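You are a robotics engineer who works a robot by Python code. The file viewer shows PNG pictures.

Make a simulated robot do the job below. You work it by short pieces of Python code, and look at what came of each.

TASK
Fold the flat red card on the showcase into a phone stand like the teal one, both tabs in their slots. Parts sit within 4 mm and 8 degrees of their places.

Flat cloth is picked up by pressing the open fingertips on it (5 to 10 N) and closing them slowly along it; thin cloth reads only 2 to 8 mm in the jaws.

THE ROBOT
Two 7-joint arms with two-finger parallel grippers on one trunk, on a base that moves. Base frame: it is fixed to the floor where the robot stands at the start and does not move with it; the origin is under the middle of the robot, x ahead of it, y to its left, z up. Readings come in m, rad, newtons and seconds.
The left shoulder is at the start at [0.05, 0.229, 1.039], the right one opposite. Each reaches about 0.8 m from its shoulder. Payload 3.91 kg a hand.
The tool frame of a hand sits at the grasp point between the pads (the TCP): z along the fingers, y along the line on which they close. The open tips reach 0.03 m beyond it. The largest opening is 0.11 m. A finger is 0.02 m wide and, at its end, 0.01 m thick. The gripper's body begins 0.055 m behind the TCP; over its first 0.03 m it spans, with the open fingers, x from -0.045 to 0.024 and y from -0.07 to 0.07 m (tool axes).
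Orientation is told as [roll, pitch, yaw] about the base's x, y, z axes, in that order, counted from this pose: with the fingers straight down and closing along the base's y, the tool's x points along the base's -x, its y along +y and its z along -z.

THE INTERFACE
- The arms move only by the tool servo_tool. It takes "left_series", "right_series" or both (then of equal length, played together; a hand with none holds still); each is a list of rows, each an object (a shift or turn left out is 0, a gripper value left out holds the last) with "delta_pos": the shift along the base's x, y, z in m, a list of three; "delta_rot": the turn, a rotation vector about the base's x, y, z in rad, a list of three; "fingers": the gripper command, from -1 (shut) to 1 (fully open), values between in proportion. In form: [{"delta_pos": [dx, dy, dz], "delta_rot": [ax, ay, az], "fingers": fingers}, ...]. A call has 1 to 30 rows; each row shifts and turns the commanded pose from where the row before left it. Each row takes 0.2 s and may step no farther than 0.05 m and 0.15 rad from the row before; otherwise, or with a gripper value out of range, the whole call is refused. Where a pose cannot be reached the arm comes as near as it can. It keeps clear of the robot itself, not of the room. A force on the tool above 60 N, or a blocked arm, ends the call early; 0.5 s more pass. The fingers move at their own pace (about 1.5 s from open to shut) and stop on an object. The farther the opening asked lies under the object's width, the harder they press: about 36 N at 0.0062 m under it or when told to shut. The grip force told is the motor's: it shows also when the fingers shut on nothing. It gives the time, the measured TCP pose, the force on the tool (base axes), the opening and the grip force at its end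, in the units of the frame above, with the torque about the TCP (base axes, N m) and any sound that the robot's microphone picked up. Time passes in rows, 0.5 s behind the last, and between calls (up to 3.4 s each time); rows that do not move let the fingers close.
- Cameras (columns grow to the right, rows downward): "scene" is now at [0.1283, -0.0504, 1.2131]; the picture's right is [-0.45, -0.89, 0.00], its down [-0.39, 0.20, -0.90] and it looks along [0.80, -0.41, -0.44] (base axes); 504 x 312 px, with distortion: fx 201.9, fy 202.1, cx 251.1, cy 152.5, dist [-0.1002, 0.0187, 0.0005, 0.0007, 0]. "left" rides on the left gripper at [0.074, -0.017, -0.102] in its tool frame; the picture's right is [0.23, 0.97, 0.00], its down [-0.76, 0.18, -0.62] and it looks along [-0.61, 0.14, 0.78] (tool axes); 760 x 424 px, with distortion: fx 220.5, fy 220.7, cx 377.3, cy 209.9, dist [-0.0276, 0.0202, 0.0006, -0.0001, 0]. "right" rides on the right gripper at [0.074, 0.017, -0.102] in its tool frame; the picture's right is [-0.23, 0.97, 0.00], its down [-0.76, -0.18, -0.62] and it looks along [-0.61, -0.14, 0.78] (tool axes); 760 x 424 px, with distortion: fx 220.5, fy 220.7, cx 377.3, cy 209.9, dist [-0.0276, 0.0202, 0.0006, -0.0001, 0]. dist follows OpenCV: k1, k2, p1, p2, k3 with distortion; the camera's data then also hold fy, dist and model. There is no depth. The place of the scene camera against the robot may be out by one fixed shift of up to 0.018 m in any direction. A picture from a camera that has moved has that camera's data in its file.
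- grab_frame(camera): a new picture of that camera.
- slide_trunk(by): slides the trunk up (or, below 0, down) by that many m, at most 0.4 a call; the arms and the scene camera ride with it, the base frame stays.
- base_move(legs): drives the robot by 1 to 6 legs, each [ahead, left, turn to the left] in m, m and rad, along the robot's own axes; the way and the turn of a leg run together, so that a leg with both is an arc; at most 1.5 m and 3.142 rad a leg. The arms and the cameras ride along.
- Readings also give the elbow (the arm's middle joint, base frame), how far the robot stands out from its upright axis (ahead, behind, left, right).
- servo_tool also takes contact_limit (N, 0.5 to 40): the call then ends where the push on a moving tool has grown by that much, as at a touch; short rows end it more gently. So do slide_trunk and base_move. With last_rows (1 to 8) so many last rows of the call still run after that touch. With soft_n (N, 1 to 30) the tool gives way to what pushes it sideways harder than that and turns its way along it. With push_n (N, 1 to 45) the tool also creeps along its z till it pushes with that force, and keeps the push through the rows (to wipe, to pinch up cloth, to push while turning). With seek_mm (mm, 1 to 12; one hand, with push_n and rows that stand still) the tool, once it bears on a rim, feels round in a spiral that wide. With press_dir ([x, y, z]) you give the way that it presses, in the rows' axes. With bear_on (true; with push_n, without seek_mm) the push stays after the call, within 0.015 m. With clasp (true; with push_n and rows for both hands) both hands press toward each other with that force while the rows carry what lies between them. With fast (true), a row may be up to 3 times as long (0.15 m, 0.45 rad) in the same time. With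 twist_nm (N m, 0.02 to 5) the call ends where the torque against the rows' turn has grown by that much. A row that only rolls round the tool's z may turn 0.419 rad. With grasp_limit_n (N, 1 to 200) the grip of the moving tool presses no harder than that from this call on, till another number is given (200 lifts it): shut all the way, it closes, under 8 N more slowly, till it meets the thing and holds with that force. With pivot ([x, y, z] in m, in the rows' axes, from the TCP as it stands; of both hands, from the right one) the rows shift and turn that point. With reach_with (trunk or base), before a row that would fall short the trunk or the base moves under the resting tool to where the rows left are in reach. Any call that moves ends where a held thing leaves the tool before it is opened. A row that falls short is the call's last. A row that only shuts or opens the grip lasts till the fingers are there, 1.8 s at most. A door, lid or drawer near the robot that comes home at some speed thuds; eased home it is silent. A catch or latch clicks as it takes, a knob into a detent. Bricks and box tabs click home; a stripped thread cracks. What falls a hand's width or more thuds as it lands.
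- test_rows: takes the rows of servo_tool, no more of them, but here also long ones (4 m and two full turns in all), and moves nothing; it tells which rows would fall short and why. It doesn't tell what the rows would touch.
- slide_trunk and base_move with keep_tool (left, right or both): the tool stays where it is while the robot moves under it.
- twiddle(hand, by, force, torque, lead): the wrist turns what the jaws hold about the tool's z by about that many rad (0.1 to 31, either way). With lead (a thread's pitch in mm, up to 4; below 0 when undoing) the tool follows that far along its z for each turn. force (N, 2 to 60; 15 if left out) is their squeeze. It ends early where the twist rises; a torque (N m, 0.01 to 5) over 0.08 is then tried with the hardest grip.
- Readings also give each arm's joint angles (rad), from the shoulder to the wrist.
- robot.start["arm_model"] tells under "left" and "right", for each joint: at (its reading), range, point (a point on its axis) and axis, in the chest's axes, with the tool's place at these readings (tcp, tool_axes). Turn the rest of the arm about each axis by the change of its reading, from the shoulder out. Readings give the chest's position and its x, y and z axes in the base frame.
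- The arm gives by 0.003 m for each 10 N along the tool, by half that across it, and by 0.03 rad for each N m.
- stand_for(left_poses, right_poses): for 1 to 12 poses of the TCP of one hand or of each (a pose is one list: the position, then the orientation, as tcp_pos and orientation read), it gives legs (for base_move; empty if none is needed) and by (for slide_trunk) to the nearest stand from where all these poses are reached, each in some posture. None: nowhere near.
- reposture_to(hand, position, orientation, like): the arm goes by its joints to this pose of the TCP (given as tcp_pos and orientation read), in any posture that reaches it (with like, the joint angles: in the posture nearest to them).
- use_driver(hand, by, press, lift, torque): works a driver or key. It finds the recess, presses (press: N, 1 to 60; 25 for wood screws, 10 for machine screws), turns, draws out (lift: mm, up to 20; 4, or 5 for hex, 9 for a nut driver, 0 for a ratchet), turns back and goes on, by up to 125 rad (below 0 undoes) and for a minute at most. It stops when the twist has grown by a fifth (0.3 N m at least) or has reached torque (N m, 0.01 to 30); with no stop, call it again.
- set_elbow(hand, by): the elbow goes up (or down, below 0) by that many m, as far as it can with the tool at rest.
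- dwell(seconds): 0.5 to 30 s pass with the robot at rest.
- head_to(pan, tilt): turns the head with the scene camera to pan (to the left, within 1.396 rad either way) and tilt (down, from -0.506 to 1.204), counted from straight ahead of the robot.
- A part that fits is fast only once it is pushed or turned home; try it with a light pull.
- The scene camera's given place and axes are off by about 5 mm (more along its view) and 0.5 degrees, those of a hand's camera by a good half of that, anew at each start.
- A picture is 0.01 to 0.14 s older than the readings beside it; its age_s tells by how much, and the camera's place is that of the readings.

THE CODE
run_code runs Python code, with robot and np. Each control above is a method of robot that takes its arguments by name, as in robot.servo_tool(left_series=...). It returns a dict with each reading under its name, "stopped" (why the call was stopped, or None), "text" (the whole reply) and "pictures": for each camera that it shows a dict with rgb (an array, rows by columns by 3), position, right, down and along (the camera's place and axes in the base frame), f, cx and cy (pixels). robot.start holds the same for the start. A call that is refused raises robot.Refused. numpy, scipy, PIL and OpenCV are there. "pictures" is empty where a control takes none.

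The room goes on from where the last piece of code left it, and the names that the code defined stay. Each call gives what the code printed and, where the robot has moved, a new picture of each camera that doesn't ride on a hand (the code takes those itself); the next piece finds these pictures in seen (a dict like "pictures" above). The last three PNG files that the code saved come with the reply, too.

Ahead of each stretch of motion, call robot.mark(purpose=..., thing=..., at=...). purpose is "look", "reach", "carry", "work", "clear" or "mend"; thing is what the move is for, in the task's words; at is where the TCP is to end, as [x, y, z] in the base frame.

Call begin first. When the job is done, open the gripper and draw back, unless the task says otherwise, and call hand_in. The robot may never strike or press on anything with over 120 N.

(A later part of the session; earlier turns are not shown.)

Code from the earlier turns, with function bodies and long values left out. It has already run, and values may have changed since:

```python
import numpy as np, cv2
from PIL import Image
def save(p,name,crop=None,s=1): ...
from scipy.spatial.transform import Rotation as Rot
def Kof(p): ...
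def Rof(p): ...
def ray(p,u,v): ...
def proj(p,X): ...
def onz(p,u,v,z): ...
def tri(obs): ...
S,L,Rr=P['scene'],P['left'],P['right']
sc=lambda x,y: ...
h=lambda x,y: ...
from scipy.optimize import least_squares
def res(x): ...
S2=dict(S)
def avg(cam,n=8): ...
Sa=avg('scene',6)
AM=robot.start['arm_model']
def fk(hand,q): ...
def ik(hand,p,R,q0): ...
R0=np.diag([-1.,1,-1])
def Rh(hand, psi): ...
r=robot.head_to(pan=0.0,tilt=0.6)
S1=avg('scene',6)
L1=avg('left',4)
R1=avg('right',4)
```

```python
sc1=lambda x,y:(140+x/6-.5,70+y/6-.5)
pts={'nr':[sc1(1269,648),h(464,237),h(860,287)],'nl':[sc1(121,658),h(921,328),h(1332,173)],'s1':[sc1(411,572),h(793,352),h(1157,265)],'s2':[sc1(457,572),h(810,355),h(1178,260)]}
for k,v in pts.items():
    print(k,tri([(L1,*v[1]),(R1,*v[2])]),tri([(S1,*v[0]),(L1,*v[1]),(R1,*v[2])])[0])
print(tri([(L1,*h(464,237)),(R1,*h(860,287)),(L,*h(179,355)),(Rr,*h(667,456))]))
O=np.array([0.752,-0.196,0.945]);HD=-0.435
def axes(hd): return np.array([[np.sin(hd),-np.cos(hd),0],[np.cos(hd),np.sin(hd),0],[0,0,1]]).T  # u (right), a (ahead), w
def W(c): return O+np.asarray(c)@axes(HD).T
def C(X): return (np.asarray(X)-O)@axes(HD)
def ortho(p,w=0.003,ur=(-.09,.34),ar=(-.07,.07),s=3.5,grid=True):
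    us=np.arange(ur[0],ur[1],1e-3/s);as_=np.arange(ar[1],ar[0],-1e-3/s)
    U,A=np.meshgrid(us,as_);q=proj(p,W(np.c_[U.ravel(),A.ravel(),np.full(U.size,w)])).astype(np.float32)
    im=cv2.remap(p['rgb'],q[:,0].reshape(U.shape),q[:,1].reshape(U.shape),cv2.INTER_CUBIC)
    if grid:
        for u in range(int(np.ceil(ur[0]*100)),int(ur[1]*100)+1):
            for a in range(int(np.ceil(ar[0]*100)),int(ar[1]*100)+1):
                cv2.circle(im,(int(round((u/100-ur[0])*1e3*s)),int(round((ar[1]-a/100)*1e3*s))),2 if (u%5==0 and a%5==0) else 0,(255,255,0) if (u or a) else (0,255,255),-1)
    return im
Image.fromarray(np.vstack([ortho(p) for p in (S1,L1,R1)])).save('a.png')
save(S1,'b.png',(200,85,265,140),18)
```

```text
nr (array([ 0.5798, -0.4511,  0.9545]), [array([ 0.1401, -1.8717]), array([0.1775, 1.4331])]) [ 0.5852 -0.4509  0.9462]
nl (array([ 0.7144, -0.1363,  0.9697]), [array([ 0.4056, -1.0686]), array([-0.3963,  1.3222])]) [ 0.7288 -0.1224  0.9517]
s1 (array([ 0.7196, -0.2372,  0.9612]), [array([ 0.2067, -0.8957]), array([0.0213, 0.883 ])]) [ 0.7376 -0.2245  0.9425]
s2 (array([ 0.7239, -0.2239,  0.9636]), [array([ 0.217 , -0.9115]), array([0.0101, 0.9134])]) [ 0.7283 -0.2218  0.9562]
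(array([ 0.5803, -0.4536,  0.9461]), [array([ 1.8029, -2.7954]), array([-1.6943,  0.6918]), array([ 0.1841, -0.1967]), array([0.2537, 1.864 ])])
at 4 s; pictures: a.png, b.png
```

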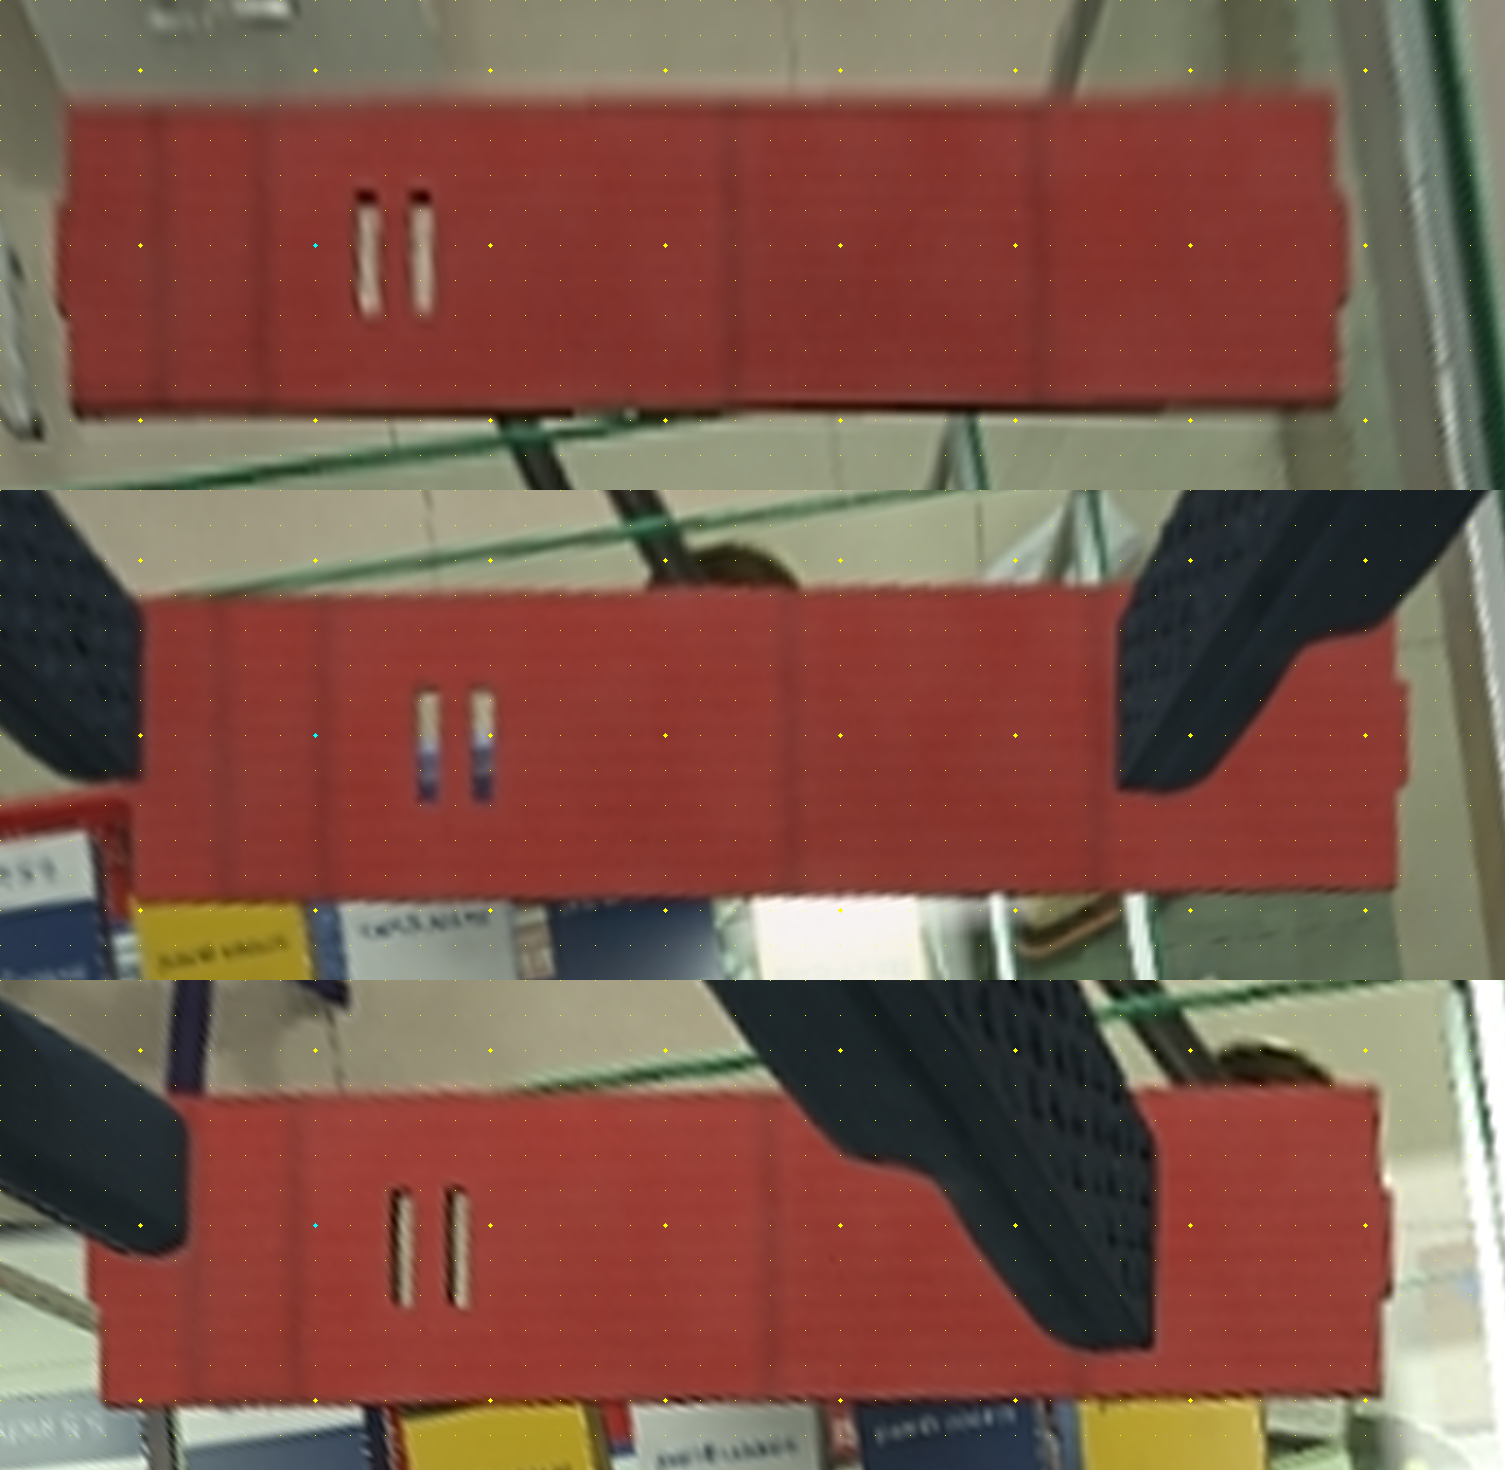

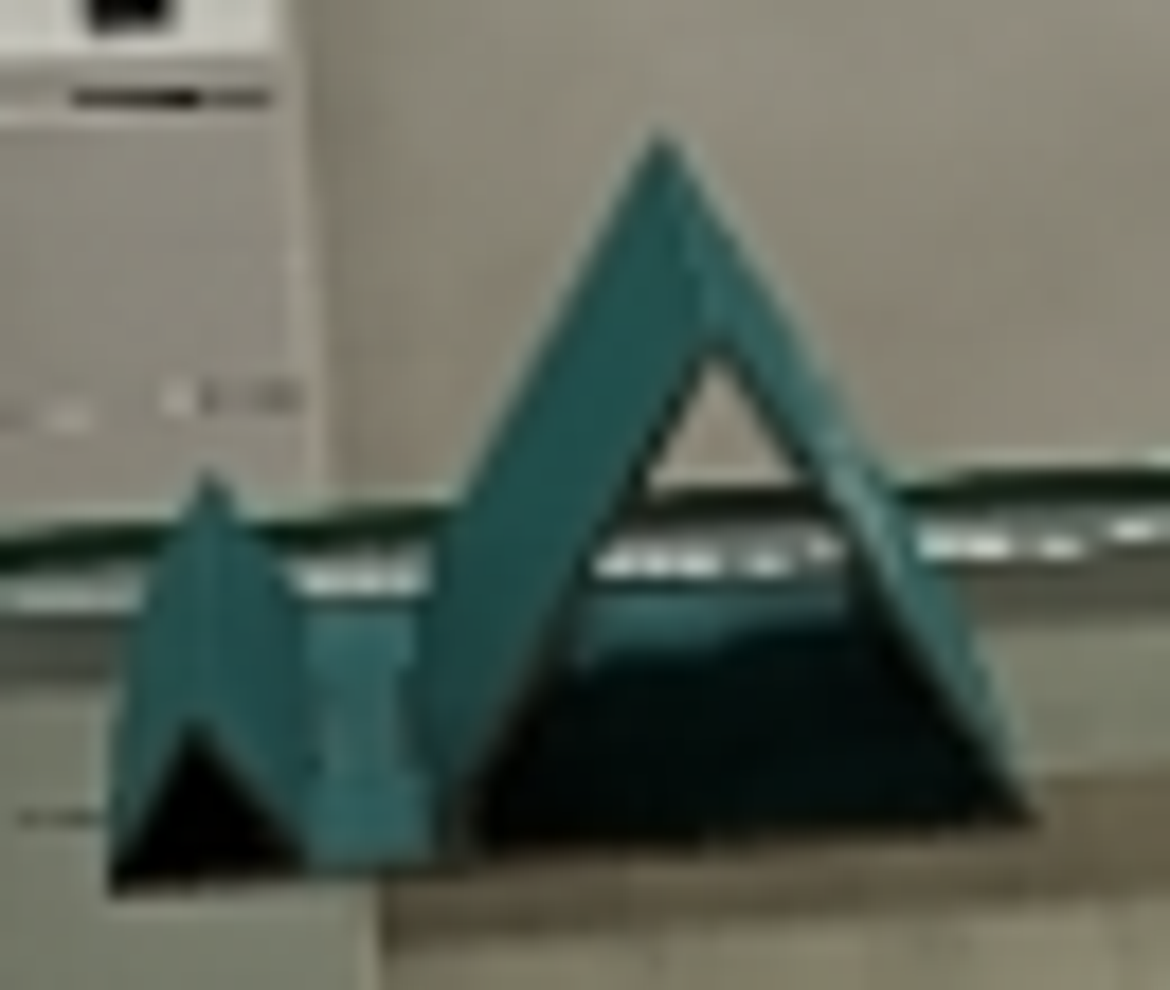

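```python
from scipy.spatial.transform import Slerp
HD=-0.427;O=np.array([0.752,-0.196,0.948])+0*O;O=W([0.001,-0.003,0])
ST={'r':r}
def state():
    r=robot.grab_frame(camera='scene')
    if 'left_tcp_pos' in r: ST['r']=r
    return ST['r']
def pose(hand,r=None):
    r=r or ST['r']
    return np.array(r[hand+'_tcp_pos']),Rot.from_euler('xyz',r[hand+'_orientation']).as_matrix()@R0
def ori(R): return Rot.from_matrix(R@R0.T).as_euler('xyz')
def RW(hand,psi): return Rot.from_rotvec([0,0,HD]).as_matrix()@Rh(hand,psi)
def tippose(hand,u,w,psi,a=0.):
    R=RW(hand,psi);return W([u,a,w])-0.03*R[:,2],R
def tipnow(hand,r=None):
    p,R=pose(hand,r);z=-R[:,2]@axes(HD);s=-1 if hand=='left' else 1
    return C(p+0.03*R[:,2]),np.degrees(np.arctan2(z[2],s*z[0])),R[:,1]@axes(HD)
def rows_of(poses,f=None):
    out=[]
    for i in range(1,len(poses)):
        d={'delta_pos':[float(x) for x in poses[i][0]-poses[i-1][0]],'delta_rot':[float(x) for x in Rot.from_matrix(poses[i][1]@poses[i-1][1].T).as_rotvec()]}
        if f is not None: d['fingers']=float(f if np.isscalar(f) else f[i-1])
        out.append(d)
    return out
def line(A,B,n=None,dp=0.035,dr=0.14):
    rv=Rot.from_matrix(B[1]@A[1].T).as_rotvec()
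    n=n or int(max(1,np.ceil(np.linalg.norm(B[0]-A[0])/dp),np.ceil(np.linalg.norm(rv)/dr)))
    return [(A[0]+(B[0]-A[0])*t,Rot.from_rotvec(rv*t).as_matrix()@A[1]) for t in np.linspace(0,1,n+1)]
def rep(r):
    ST['r']=r
    print('t',r['time'],'stopped:',r['stopped'])
    for hd in('left','right'):
        t,psi,y=tipnow(hd)
        print(hd,'tip',t*1e3,'psi %.1f'%psi,'y',y,'F',(np.array(r[hd+'_ft_force'])@axes(HD)).round(1),'T',(np.array(r[hd+'_torque'])@axes(HD)).round(2),'gap',r[hd+'_finger_gap'],'grip',r[hd+'_finger_force'])
        print('    q',r[hd+'_joint angles'],'elbow',C(r[hd+'_elbow']).round(3))
    known=('time','left_tcp','left_ori','left_ft_force:','left_torque:','left_fing','left_joint','left_elbow','right_tcp','right_ori','right_ft_force:','right_torque:','right_fing','right_joint','right_elbow','trunk','robot x','stands','chest','head')
    for l in r['text'].split('\n'):
        if not l.startswith(known): print('  >>',l)
    return r
print(robot.grab_frame(camera='scene')['text'])
print(tipnow('left'),tipnow('right'))
rows=rows_of(line(pose('left'),tippose('left',-0.045,0.06,90)))
print(robot.test_rows(left_series=rows)['text'])
```

```text
taken
(array([ 0.1026, -0.1061,  0.1994]), np.float64(89.99919788502251), array([-0.9999,  0.014 , -0.    ])) (array([ 0.3758, -0.1525,  0.2616]), np.float64(90.0), array([-0.9999,  0.017 ,  0.    ]))
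every row is in reach
at 4 s; pictures: scene
```

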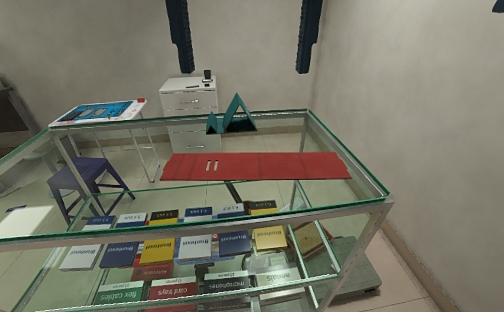

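```python
T=tippose('left',-0.045,0.045,90)
robot.mark(purpose='reach',thing='red card',at=[float(x) for x in T[0]])
rep(robot.slide_trunk(by=0.13,keep_tool='both'))
r=rep(robot.servo_tool(left_series=rows_of(line(pose('left'),T))))
L2=avg('left',4);save(L2,'a.png',None,2)
ch=np.array(r['chest position']);CA=np.array(r['chest axes'])
TR=tippose('right',0.293,0.10,90)
q,e,pts=ik('right',CA@(TR[0]-ch),CA@TR[1],[1.7,.55,-1.7,1.6,-1.4,1.5,-.5]);print(q,e,pts[3])
```

```text
t 6.3 stopped: None
left tip [ 101.573  -105.5385  199.1   ] psi 90.0 y [-0.9999  0.014  -0.    ] F [ 0.4  0.6 -0.1] T [-0.01  0.   -0.02] gap 0.1099 grip 0.0
    q [2.021, 0.262, -1.422, 1.714, -1.094, 1.754, -1.611] elbow [-0.192 -0.132  0.356]
right tip [ 376.7768 -151.1912  261.2   ] psi 90.0 y [-0.9999  0.017   0.    ] F [-0.2  0.1  0.4] T [-0.01  0.   -0.01] gap 0.1101 grip 0.0
    q [-0.068, 2.26, 0.649, 1.962, -0.723, 1.709, -2.424] elbow [ 0.556 -0.388  0.427]
t 9.2 stopped: None
left tip [-45.793   -0.1861  44.8002] psi 89.8 y [ 0.0032 -1.     -0.    ] F [-0.3 -0.3  0. ] T [-0.    0.03  0.01] gap 0.1099 grip 0.1
    q [1.85, 0.66, -1.791, 1.775, -1.361, 1.48, -0.469] elbow [-0.303 -0.155  0.284]
right tip [ 376.7604 -151.6381  262.6   ] psi 90.0 y [-0.9999  0.017   0.    ] F [-0.8  0.3  0.1] T [0.   0.01 0.02] gap 0.1101 grip 0.0
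    q [-0.068, 2.26, 0.649, 1.96, -0.721, 1.71, -2.426] elbow [ 0.556 -0.388  0.427]
  >> left joints allow a turn about the tool's z of: [2.443, -3.665]
[ 1.8785  0.7597 -1.6618  1.7398 -1.331   1.6533 -0.6068] 4.491750812187076e-16 [ 0.2777 -0.4282  0.0705]
at 9 s; pictures: scene, a.png
```

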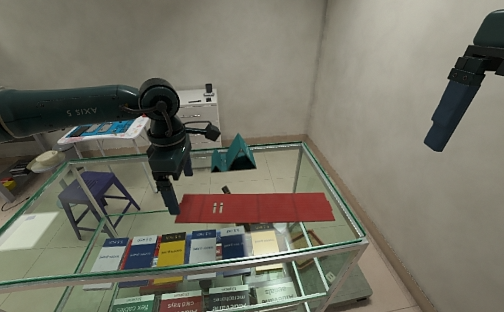

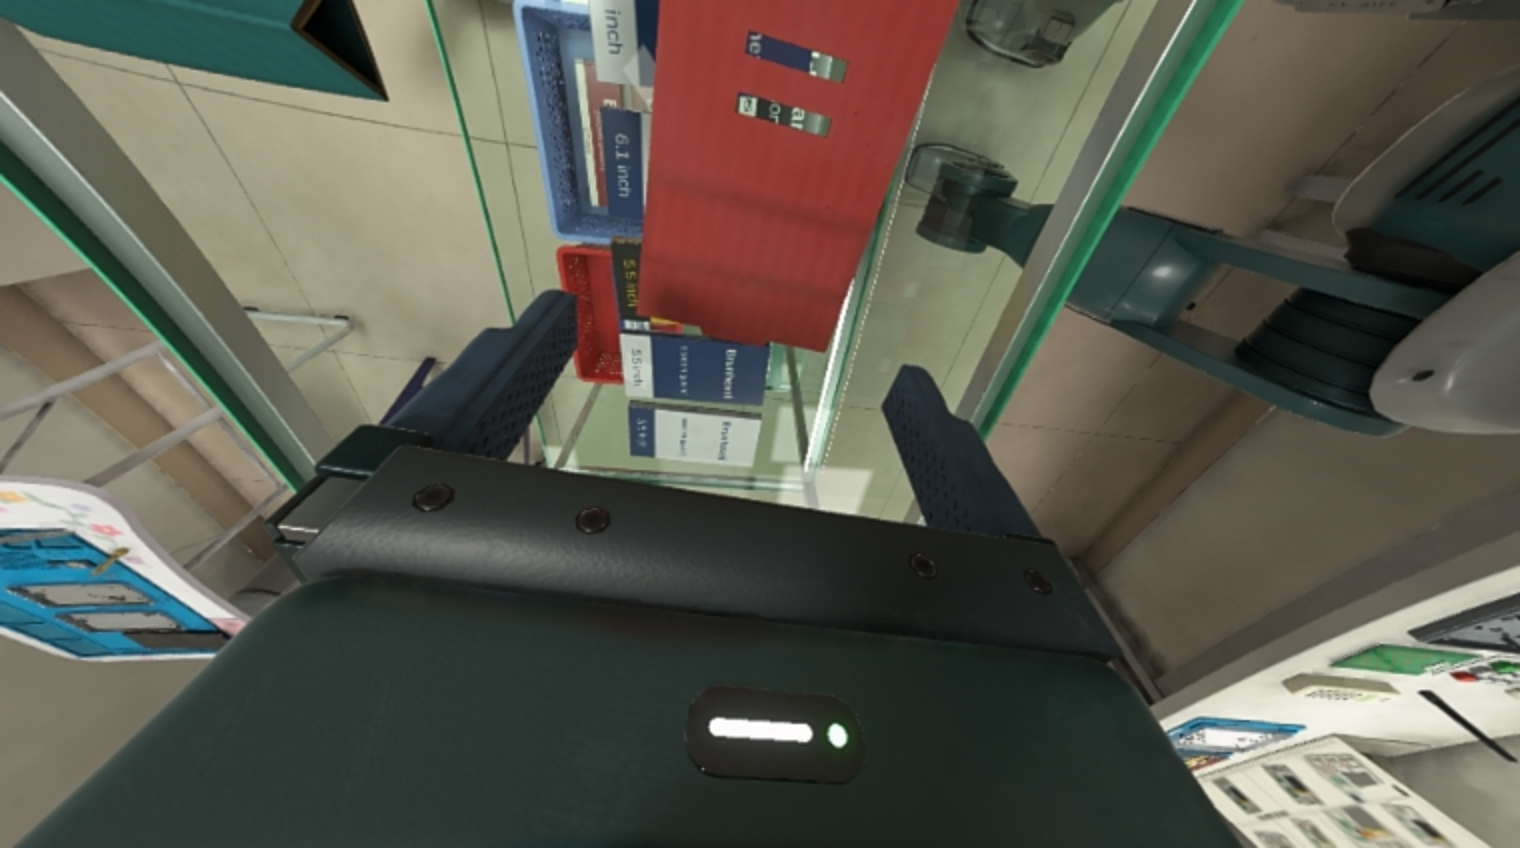

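```python
rL2=r
robot.mark(purpose='reach',thing='red card',at=[float(x) for x in TR[0]])
try:
    r=rep(robot.reposture_to(hand='right',position=[float(x) for x in TR[0]],orientation=[float(x) for x in ori(TR[1])],like=[float(x) for x in q]))
    rR2=r
    R2=avg('right',4);save(R2,'a.png',None,2)
    Image.fromarray(np.vstack([ortho(p) for p in (L2,R2)])).save('b.png')
    S3=avg('scene',4);save(S3,'c.png',(120,40,400,240),5)
except robot.Refused as e: print('refused',e)
```

```text
t 13.4 stopped: None
left tip [-45.7101  -0.4284  44.6003] psi 89.8 y [ 0.0012 -1.      0.002 ] F [-0.7 -0.1  0.3] T [ 0.02 -0.01  0.01] gap 0.1099 grip 0.0
    q [1.873, 0.654, -1.822, 1.777, -1.347, 1.459, -0.475] elbow [-0.3   -0.155  0.293]
right tip [293.0297   0.037   99.5001] psi 90.1 y [ 0.0012  1.     -0.002 ] F [-0.5  0.4  0.1] T [ 0.02 -0.02 -0.02] gap 0.1101 grip 0.0
    q [1.845, 0.761, -1.623, 1.735, -1.353, 1.674, -0.604] elbow [ 0.526 -0.185  0.285]
at 13 s; pictures: scene, a.png, b.png, c.png
```

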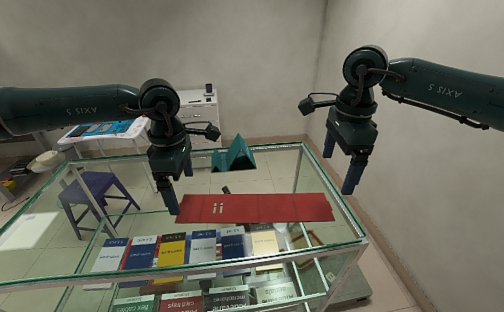

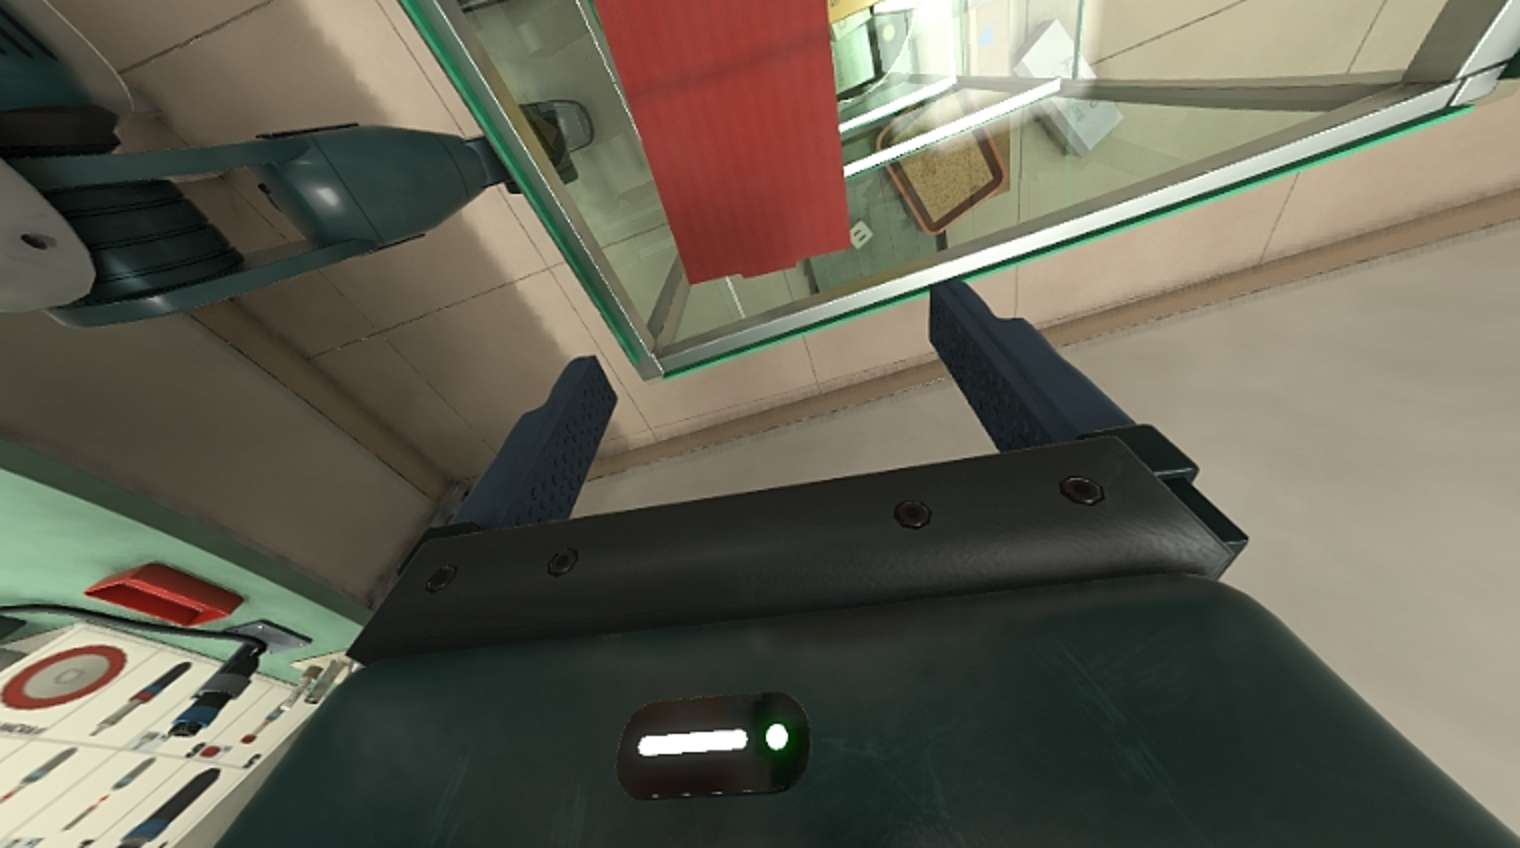

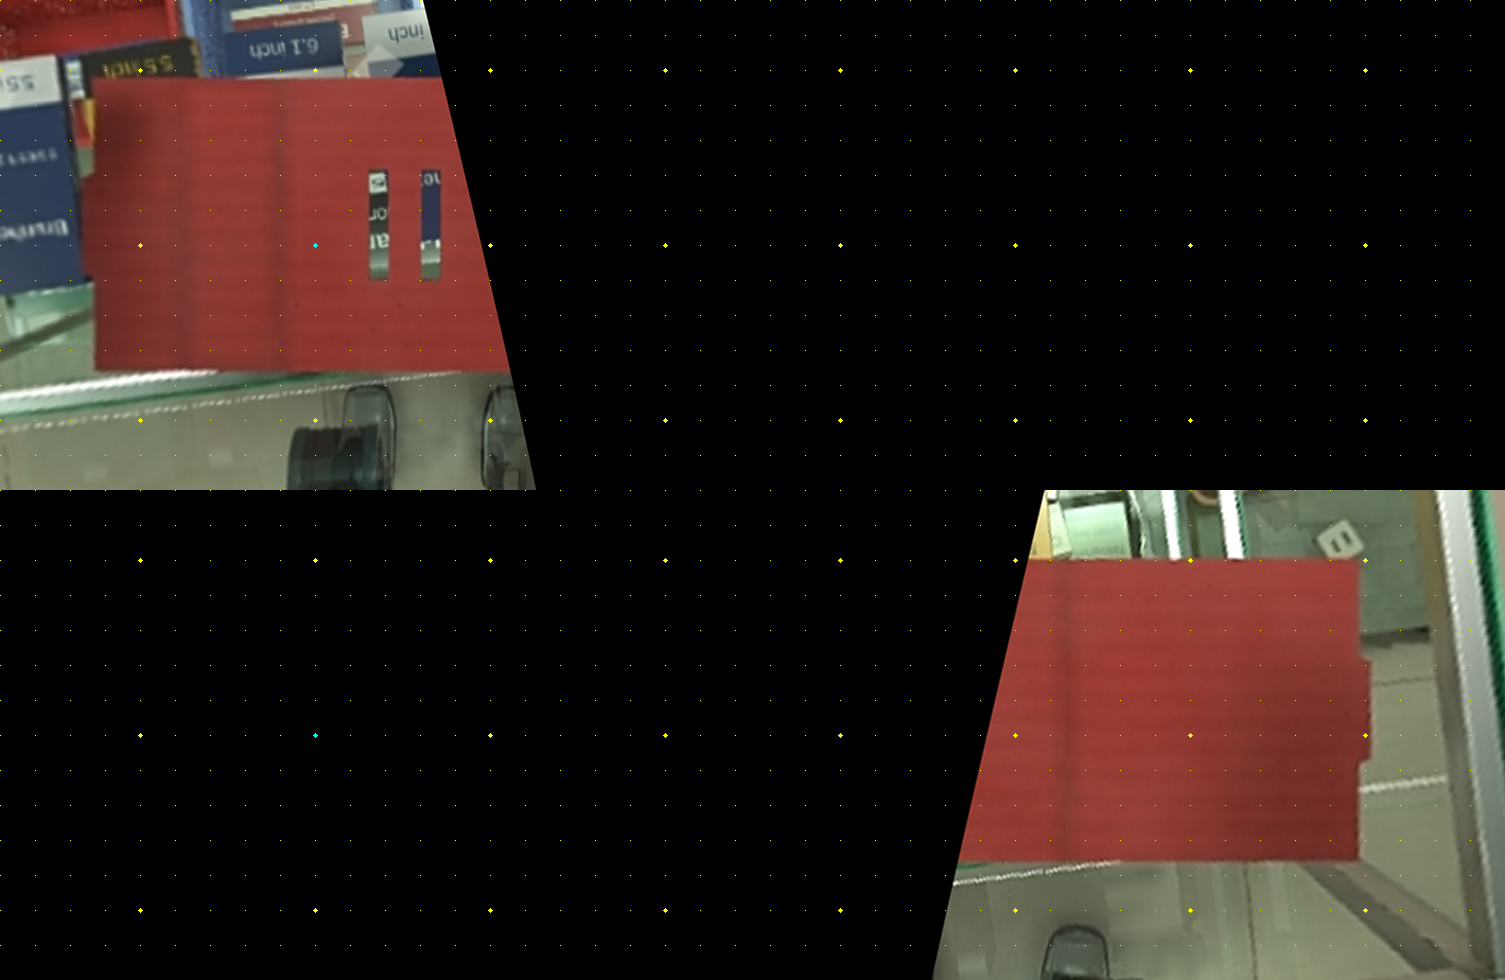

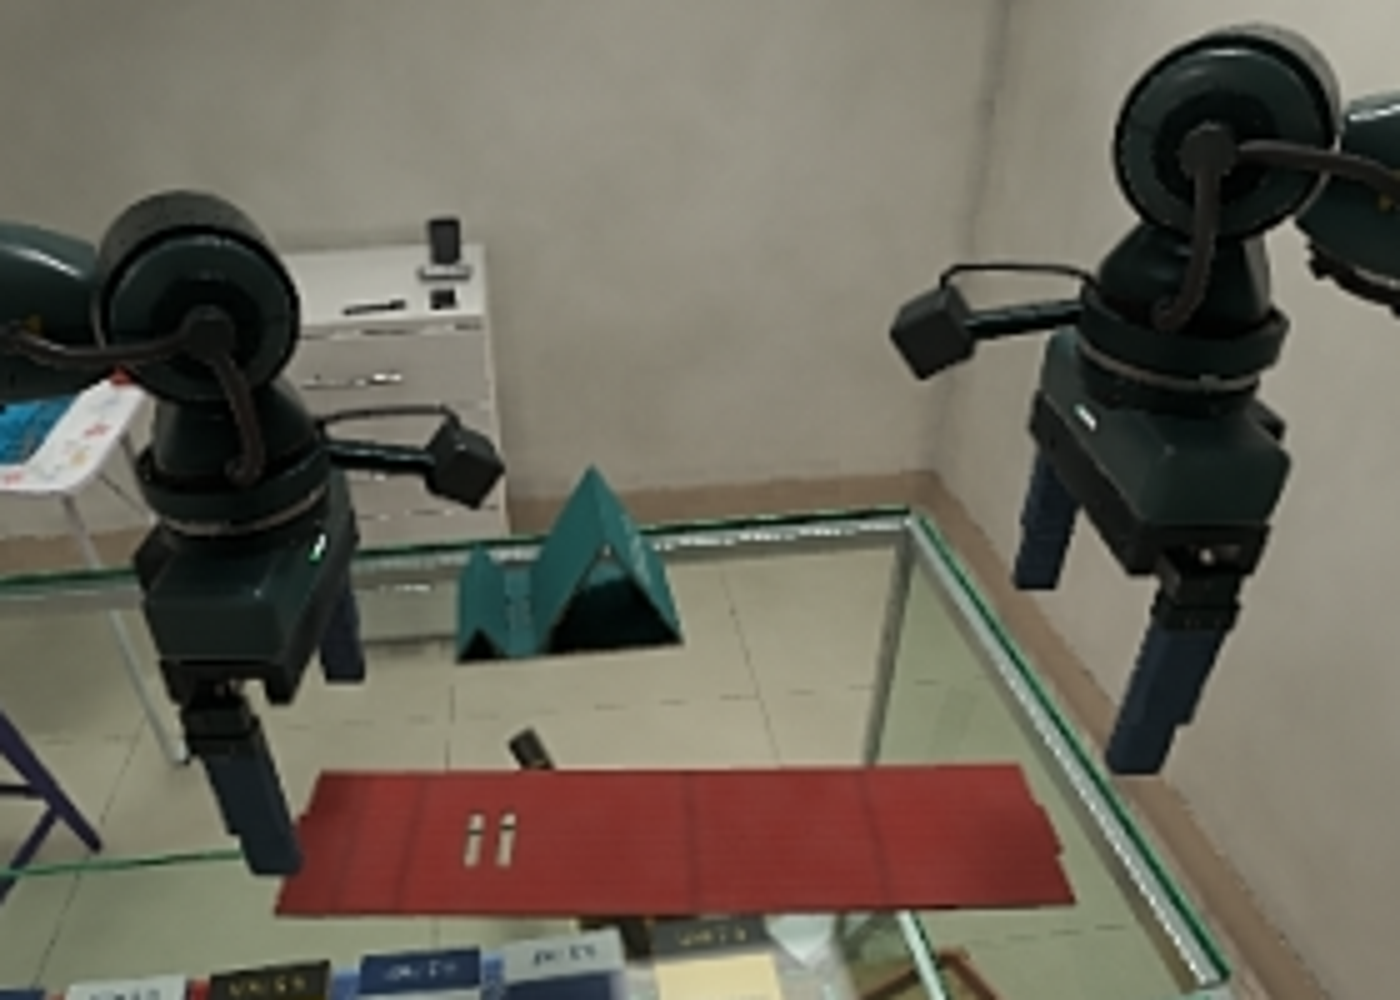

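```python
def zoom(p,c,hw=20,s=10,marks=()):
    x0,y0=int(c[0])-hw,int(c[1])-hw
    im=np.array(Image.fromarray(p['rgb']).crop((x0,y0,x0+2*hw,y0+2*hw)).resize((2*hw*s,2*hw*s),Image.BICUBIC))
    im=(255*(im/255.)**0.6).astype(np.uint8)
    for m in marks: cv2.circle(im,(int((m[0]-x0+.5)*s),int((m[1]-y0+.5)*s)),3,(255,255,0),-1)
    return im,(x0,y0)
tips=np.array([[x,y,0.03] for y in(-.055,.055) for x in (.01,-.01)])
ims=[]
MOUNT={}
for hand,p,rr in(('left',L2,rL2),('right',R2,rR2)):
    t,R=pose(hand,rr)
    MOUNT[hand]=(R.T@(p['position']-t),R.T@Rof(p));print(MOUNT[hand])
    m=proj(p,t+tips@R.T);row=[]
    for k in(0,2):
        im,o=zoom(p,m[k:k+2].mean(0),30,10,m);row.append(im);print(hand,o)
    ims.append(np.hstack(row))
Image.fromarray(np.vstack(ims)).save('a.png')
ims=[]
for p,cs in((L2,[(434,497),(593,519),(923,565),(1038,580)]),(R2,[(441,577),(563,561),(912,513),(1081,490)])):
    row=[]
    for c in cs:
        im,o=zoom(p,(c[0]/2,c[1]/2),15,10);row.append(im);print(o)
    ims.append(np.hstack(row))
Image.fromarray(np.vstack(ims)).save('b.png')
save(L2,'c.png',(130,0,210,60),14)
```

```text
(array([ 0.0723, -0.0176, -0.1018]), array([[ 0.2268, -0.7614, -0.6073],
       [ 0.9739,  0.1763,  0.1427],
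       [-0.0015, -0.6239,  0.7815]]))
left (265, 126)
left (423, 159)
(array([ 0.0748,  0.0185, -0.1035]), array([[-0.2272, -0.7614, -0.6072],
       [ 0.9738, -0.1794, -0.1395],
       [-0.0027, -0.623 ,  0.7822]]))
right (271, 161)
right (426, 129)
(202, 233)
(281, 244)
(446, 267)
(504, 275)
(205, 273)
(266, 265)
(441, 241)
(525, 230)
at 13 s; pictures: a.png, b.png, c.png
```

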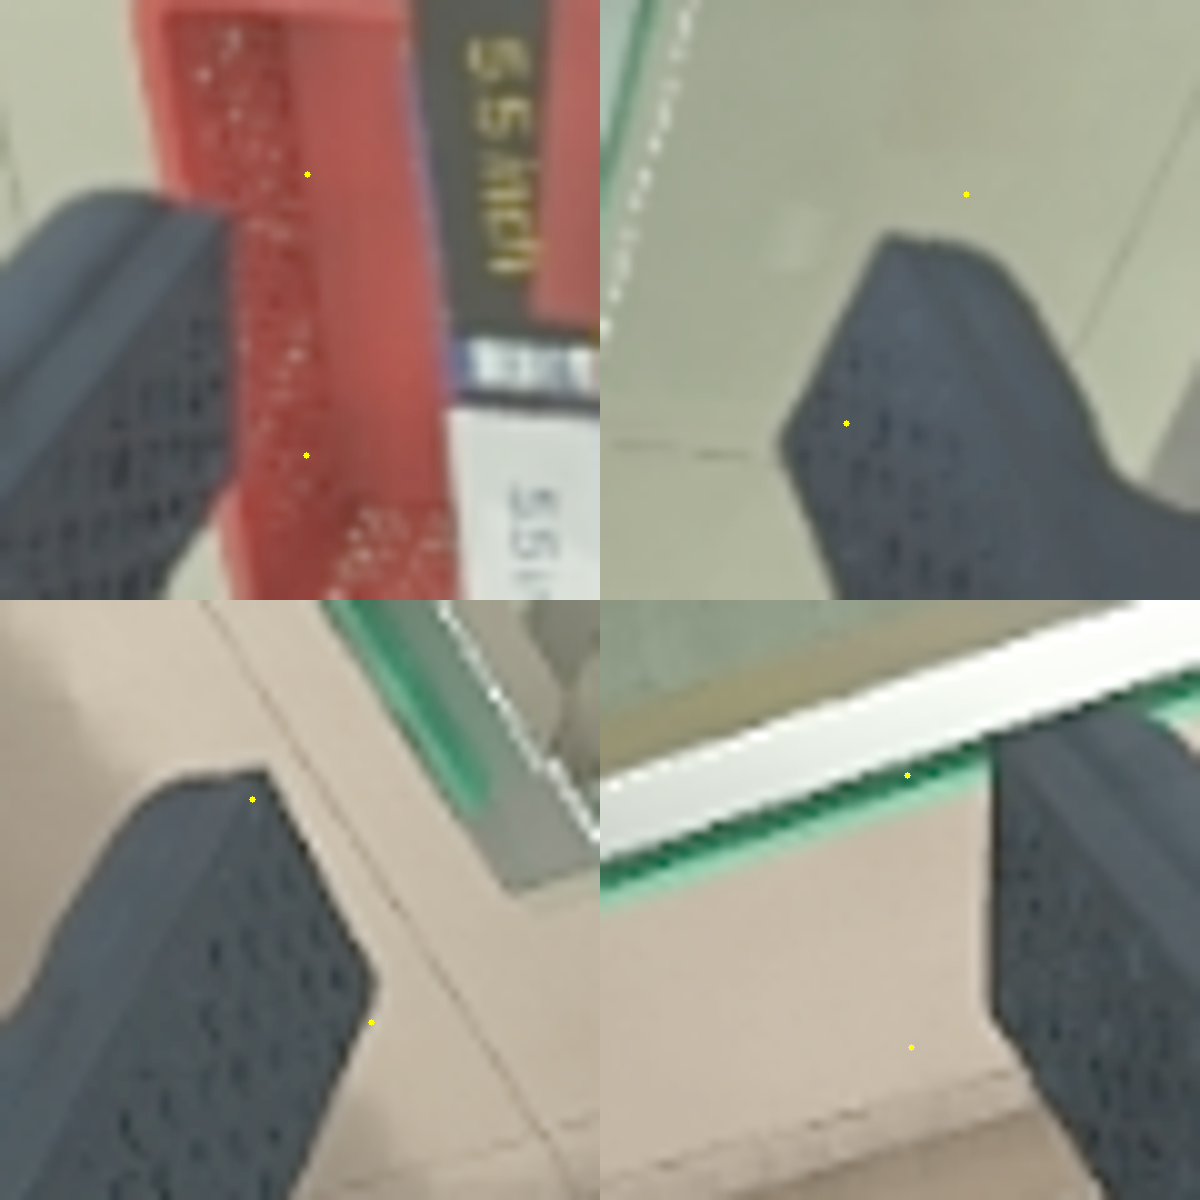

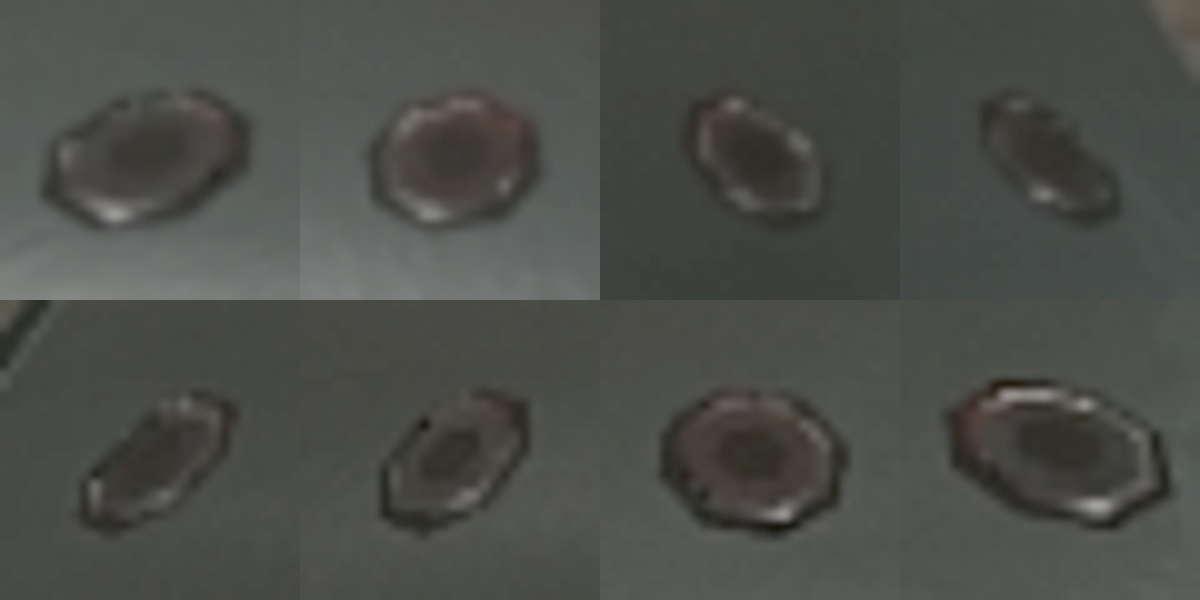

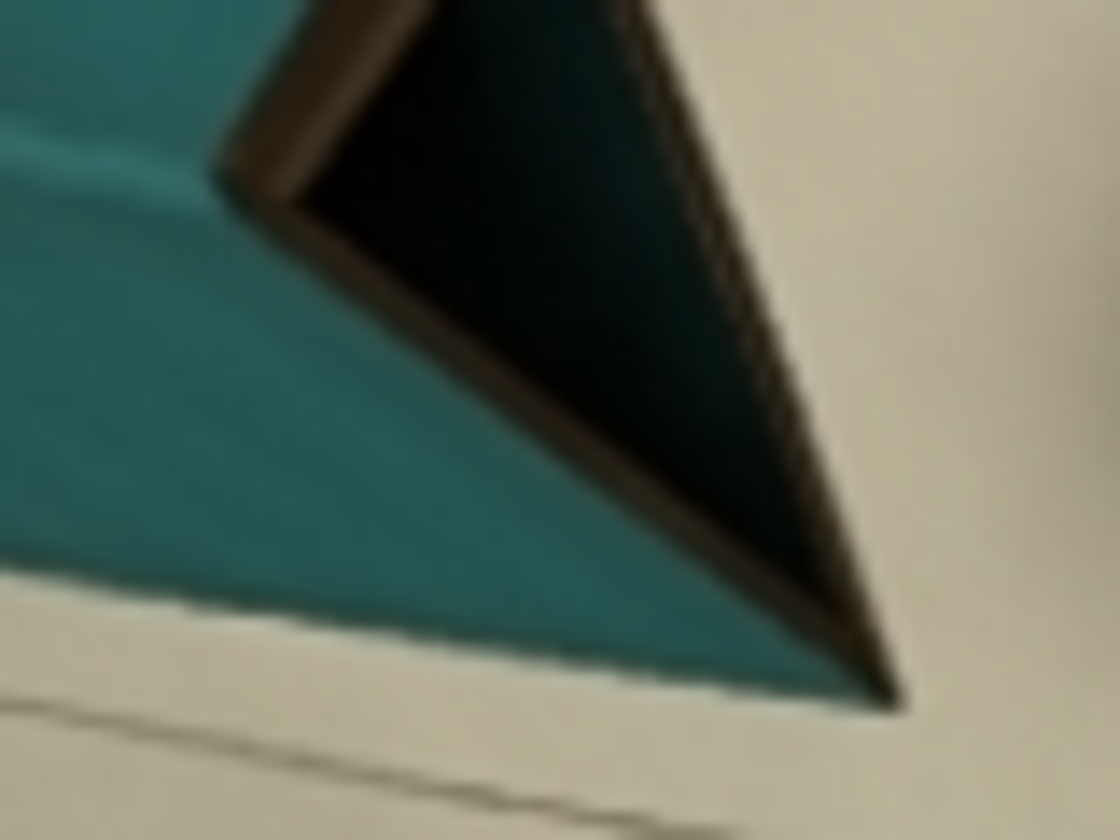

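```python
L3=avg('left',2)
print(L2['position'],L3['position'],rL2['left_tcp_pos'],rR2['left_tcp_pos'])
print(L2['along'],L3['along'])
zc=lambda o,x,y,s=10:(o[0]+x/s-.5,o[1]+y/s-.5)
GT={'left':[zc((265,126),231,212),zc((265,126),238,468),zc((423,159),887-600,229),zc((423,159),777-600,445)],
    'right':[zc((271,161),267,767-600),zc((271,161),381,985-600),zc((426,129),992-600,733-600),zc((426,129),988-600,1012-600)]}
GS={'left':[zc((202,233),146,159),zc((281,244),155,158),zc((446,267),156,158),zc((504,275),150,157)],
    'right':[zc((205,273),158,162),zc((266,265),155,160),zc((441,241),155,161),zc((525,230),160,152)]}
Mn={'left':np.array([0.0735,-0.017,-0.102]),'right':np.array([0.0735,0.017,-0.102])}
Rl=np.array([[0.227,-0.7614,-0.6073],[0.9739,0.178,0.141],[0,-0.6234,0.782]]);U_,_,V_=np.linalg.svd(Rl);Rl=U_@V_
MR={'left':Rl,'right':np.diag([1,-1,1])@Rl@np.diag([-1,1,1])}
def corr(p,x):
    R=Rof(p);q=dict(p);q['position']=p['position']+R@x[:3];R=R@Rot.from_rotvec(x[3:]).as_matrix()
    q['right'],q['down'],q['along']=R.T;return q
def toolcam(hand):
    q=dict(L2);q['position']=Mn[hand];q['right'],q['down'],q['along']=MR[hand].T;return q
# points read from rectified views -> pixels
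def oxy(p,x,y,Oo,hd,ur0=-.09,a1=.07,s=3.5,w=.003):
    return proj(p,Oo+np.array([ur0+x/s*1e-3,a1-y/s*1e-3,w])@axes(hd).T)[0]
Oa,ha=np.array([0.752,-0.196,0.945]),-0.435;Ob,hb=O.copy(),HD
OBS=[]  # (cam,pic,name,pixel,sigma)
for n,(x,y) in dict(nl=(94,371),fl=(95,78),c1n=(188,371),c1f=(183,78),c2n=(281,371),c2f=(279,78),s1=(379,224),s2=(431,224)).items(): OBS.append(('left',L2,n,oxy(L2,x,y,Ob,hb),.5 if n[0]!='c' else 1))
for n,(x,y) in dict(nr=(1359,861),fr=(1359,559),c4n=(1063,861),c4f=(1066,559)).items(): OBS.append(('right',R2,n,oxy(R2,x,y-490,Ob,hb),.5 if n[0]!='c' else 1))
for n,(x,y) in dict(nr=(1397,887),c1n=(220,897),c1f=(224,599),c2n=(321,896),c2f=(325,598),c3n=(790,893),c3f=(792,592),c4n=(1097,890),s1=(429,746),s2=(483,746)).items(): OBS.append(('left',L1,n,oxy(L1,x,y-490,Oa,ha),.7))
for n,(x,y) in dict(nl=(102,1404),nr=(1384,1395),fr=(1378,1087),c2n=(297,1402),c2f=(294,1098),c3n=(770,1398),s1=(402,1249),s2=(456,1249)).items(): OBS.append(('right',R1,n,oxy(R1,x,y-980,Oa,ha),.7))
for n,(x,y) in dict(nl=(74,408),fl=(66,103),nr=(1339,398),fr=(1334,94),c2n=(264,405),c3n=(733,402),c4n=(1038,400),s1=(368,255),s2=(421,255)).items(): OBS.append(('scene',S1,n,oxy(S1,x,y,Oa,ha),.7))
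for n,(x,y) in dict(nl=(276,911),fl=(322,771),nr=(1076,901),fr=(1021,764),s1=(473,840),s2=(506,839)).items(): OBS.append(('scene',S3,n,zc((120,40),x,y,5),.7))
OBS.append(('left',L,'nr',zc((70,160),168,160,9),1.5));OBS.append(('right',Rr,'nr',h(667,456),1.5))
pics=[];[pics.append(o[1]) for o in OBS if not any(o[1] is p for p in pics)]
EXTRA=[]
def res(x):
    cx={'left':x[0:6],'right':x[6:12],'scene':x[12:18]}
    ox,oy,oz,hd,wd,uL,u1,u3,u4,uR,s1,s2=x[18:30];xw,yg,xs,y1,y2,zs,zt=x[30:37]
    r=list(x[0:3]/.003)+list(x[3:6]/.005)+list(x[6:9]/.003)+list(x[9:12]/.005)+list(x[12:15]/.01)+list(x[15:18]/.009)
    r+=[(xw-.01)/.001,(yg-.055)/.0004,(zt-.03)/.0007]
    for hand in('left','right'):
        c=corr(toolcam(hand),cx[hand])
        r+=list(((proj(c,[[xx,y,zt] for y in(-yg,yg) for xx in(xw,-xw)])-GT[hand])/.4).ravel())
        r+=list(((proj(c,[[xs,y,zs] for y in(-y1,-y2,y2,y1)])-GS[hand])/.3).ravel())
    N=dict(nl=(uL,-wd/2),fl=(uL,wd/2),nr=(uR,-wd/2),fr=(uR,wd/2),s1=(s1,0),s2=(s2,0))
    for k,u in((1,u1),(2,0),(3,u3),(4,u4)): N['c%dn'%k]=(u,-wd/2);N['c%df'%k]=(u,wd/2)
    pn=x[37:].reshape(-1,6);r+=list((pn/[.0007,.0007,.0007,.0015,.0015,.0015]).ravel())
    for cam,p,n,px,sg in OBS:
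        i=[p is q for q in pics].index(True)
        r+=list((proj(corr(p,cx[cam]+pn[i]),np.array([ox,oy,oz])+axes(hd)@[*N[n],0])[0]-px)/sg)
    for f in EXTRA: r+=list(f(x))
    return np.array(r)
x0=np.r_[np.zeros(18),.757,-.188,.95,-.427,.084,-.055,-.029,.134,.221,.305,.03,.045,.01,.055,.024,.04,.02,-.06,.03,np.zeros(6*len(pics))]
o=least_squares(res,x0,x_scale=.001,loss='soft_l1',f_scale=2);X=o.x;sd=np.sqrt(np.diag(np.linalg.inv(o.jac.T@o.jac)))
for a,b in((0,6),(6,12),(12,18),(18,30),(30,37)):print(X[a:b],'+-',sd[a:b])
print(np.round(o.fun,1))
print(C(X[18:21]))
```

```text
[ 0.7542 -0.2266  1.1249] [ 0.7552 -0.2279  1.1254] [0.7677, -0.1538, 1.0228] [0.7675, -0.1538, 1.0226]
[ 0.1184  0.6095 -0.784 ] [ 0.1223  0.6089 -0.7837]
[ 0.0027 -0.0008 -0.001  -0.0004  0.0097  0.0007] +- [0.0003 0.0006 0.001  0.003  0.0018 0.0012]
[-0.0014  0.0006  0.0028 -0.005   0.0005 -0.0059] +- [0.0003 0.0006 0.001  0.0029 0.0017 0.0011]
[ 0.0091  0.0055 -0.0037  0.001  -0.001  -0.0038] +- [0.003  0.0032 0.0018 0.0065 0.006  0.0031]
[ 0.7544 -0.1874  0.9393 -0.4206  0.0893 -0.0564 -0.0291  0.1374  0.2268  0.3145  0.0304  0.0462] +- [0.0007 0.0007 0.0016 0.002  0.0005 0.0006 0.0007 0.0008 0.0009 0.0011 0.0005 0.0005]
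[ 0.0095  0.0553  0.0232  0.0453  0.0249 -0.0634  0.0299] +- [0.0001 0.0003 0.0006 0.0006 0.0003 0.0009 0.0007]
[ 0.9 -0.3 -0.3 -0.1  1.9  0.1 -0.5  0.2  0.9 -1.   0.1 -1.2  0.9  0.6 -0.4  0.1 -0.1 -0.4 -0.5  0.8 -0.1  0.8 -0.2 -0.2  1.6 -0.  -0.1  0.  -0.9
  0.1 -0.9 -0.2  0.6  0.1  0.3 -0.2  0.  -0.1 -0.5  0.2  0.4  0.4  0.9  0.1 -0.8 -0.2  0.3  0.2  0.1 -0.1 -0.2 -0.1 -0.2 -0.5 -0.7 -0.3  0.3 -0.2
 -0.1 -0.5 -0.1  0.4 -0.  -0.1 -0.2  1.   0.1 -0.1 -0.2  0.9 -0.1  0.1  0.2  0.  -0.1  0.1  0.3  0.   0.2 -0.1 -0.2  0.  -0.   0.  -0.2  0.   0.2
 -0.  -0.1 -0.3 -0.  -0.3  0.1 -0.6 -0.   0.1  0.   0.  -0.   0.1 -0.   0.1 -0.9 -0.1  0.5 -0.6  0.9 -0.  -0.4 -0.4  0.3 -0.1 -0.2  0.2 -0.2  0.1
 -0.1  0.5 -0.2 -0.7  0.1  0.4  0.7 -0.6 -0.6 -0.2  0.  -0.9 -1.   0.1  0.5 -0.3 -0.8  0.6  0.6 -0.1 -0.2  0.8  0.8  0.2 -0.   0.9  0.2  0.9  0.3
  0.1 -0.1  0.6  0.  -0.1 -0.2  0.1 -0.2 -0.5  0.5 -0.3 -0.1  0.2  0.1  0.   0.2 -0.5  0.1  0.4  0.1 -0.3  0.  -0.  -0.   0.1  0.3  0.3  0.2  0.2
  0.1 -0.2 -0.2  0.1 -0.2 -0.3  0.5 -0.   0.2  0.2  0.  -0.4 -0.1  0.4 -0.6  0.2 -0.4 -0.9 -0.   0.3  0. ]
[-0.0098  0.0016 -0.0087]
at 13 s; pictures: none, as the robot has not moved
```

```python
O=X[18:21]-[0,0,0.003];HD=X[21];CX={'left':X[0:6],'right':X[6:12],'scene':X[12:18]}
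fing=lambda g:g/0.055-1
TL=tippose('left',-0.0455,0.016,90);TR=tippose('right',0.299,0.016,90)
def ease(A,B,n):
    rv=Rot.from_matrix(B[1]@A[1].T).as_rotvec();ts=np.linspace(0,1,n+1);ts=0.5*ts+0.5*(3*ts**2-2*ts**3)
    return [(A[0]+(B[0]-A[0])*t,Rot.from_rotvec(rv*t).as_matrix()@A[1]) for t in ts]
robot.mark(purpose='reach',thing='red card',at=[float(x) for x in TR[0]])
r=rep(robot.servo_tool(left_series=rows_of(ease(pose('left'),TL,5),fing(.104)),right_series=rows_of(ease(pose('right'),TR,5),fing(.104))))
L4=avg('left',4);R4=avg('right',4);r4=r
Image.fromarray(np.hstack([ortho(corr(L4,CX['left']),ur=(-.08,.06),s=6),ortho(corr(R4,CX['right']),ur=(.21,.34),s=6)])).save('a.png')
```

```text
t 14.9 stopped: None
left tip [-44.5237  -1.3081  17.4532] psi 90.4 y [-0.0042 -1.      0.001 ] F [-0.3  0.1 -0.6] T [-0.    0.01  0.  ] gap 0.1042 grip 0.1
    q [1.806, 0.665, -1.859, 1.784, -1.421, 1.401, -0.476] elbow [-0.3   -0.154  0.286]
right tip [298.8315  -0.7068  16.2525] psi 90.1 y [-0.0014  1.      0.001 ] F [ 0.4 -0.5  0.2] T [-0.03  0.01  0.  ] gap 0.104 grip 0.2
    q [1.674, 0.759, -1.693, 1.773, -1.511, 1.506, -0.586] elbow [ 0.537 -0.183  0.257]
  >> left joints allow a turn about the tool's z of: [2.443, -3.491]
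  >> right joints allow a turn about the tool's z of: [3.491, -2.269]
at 15 s; pictures: scene, a.png
```

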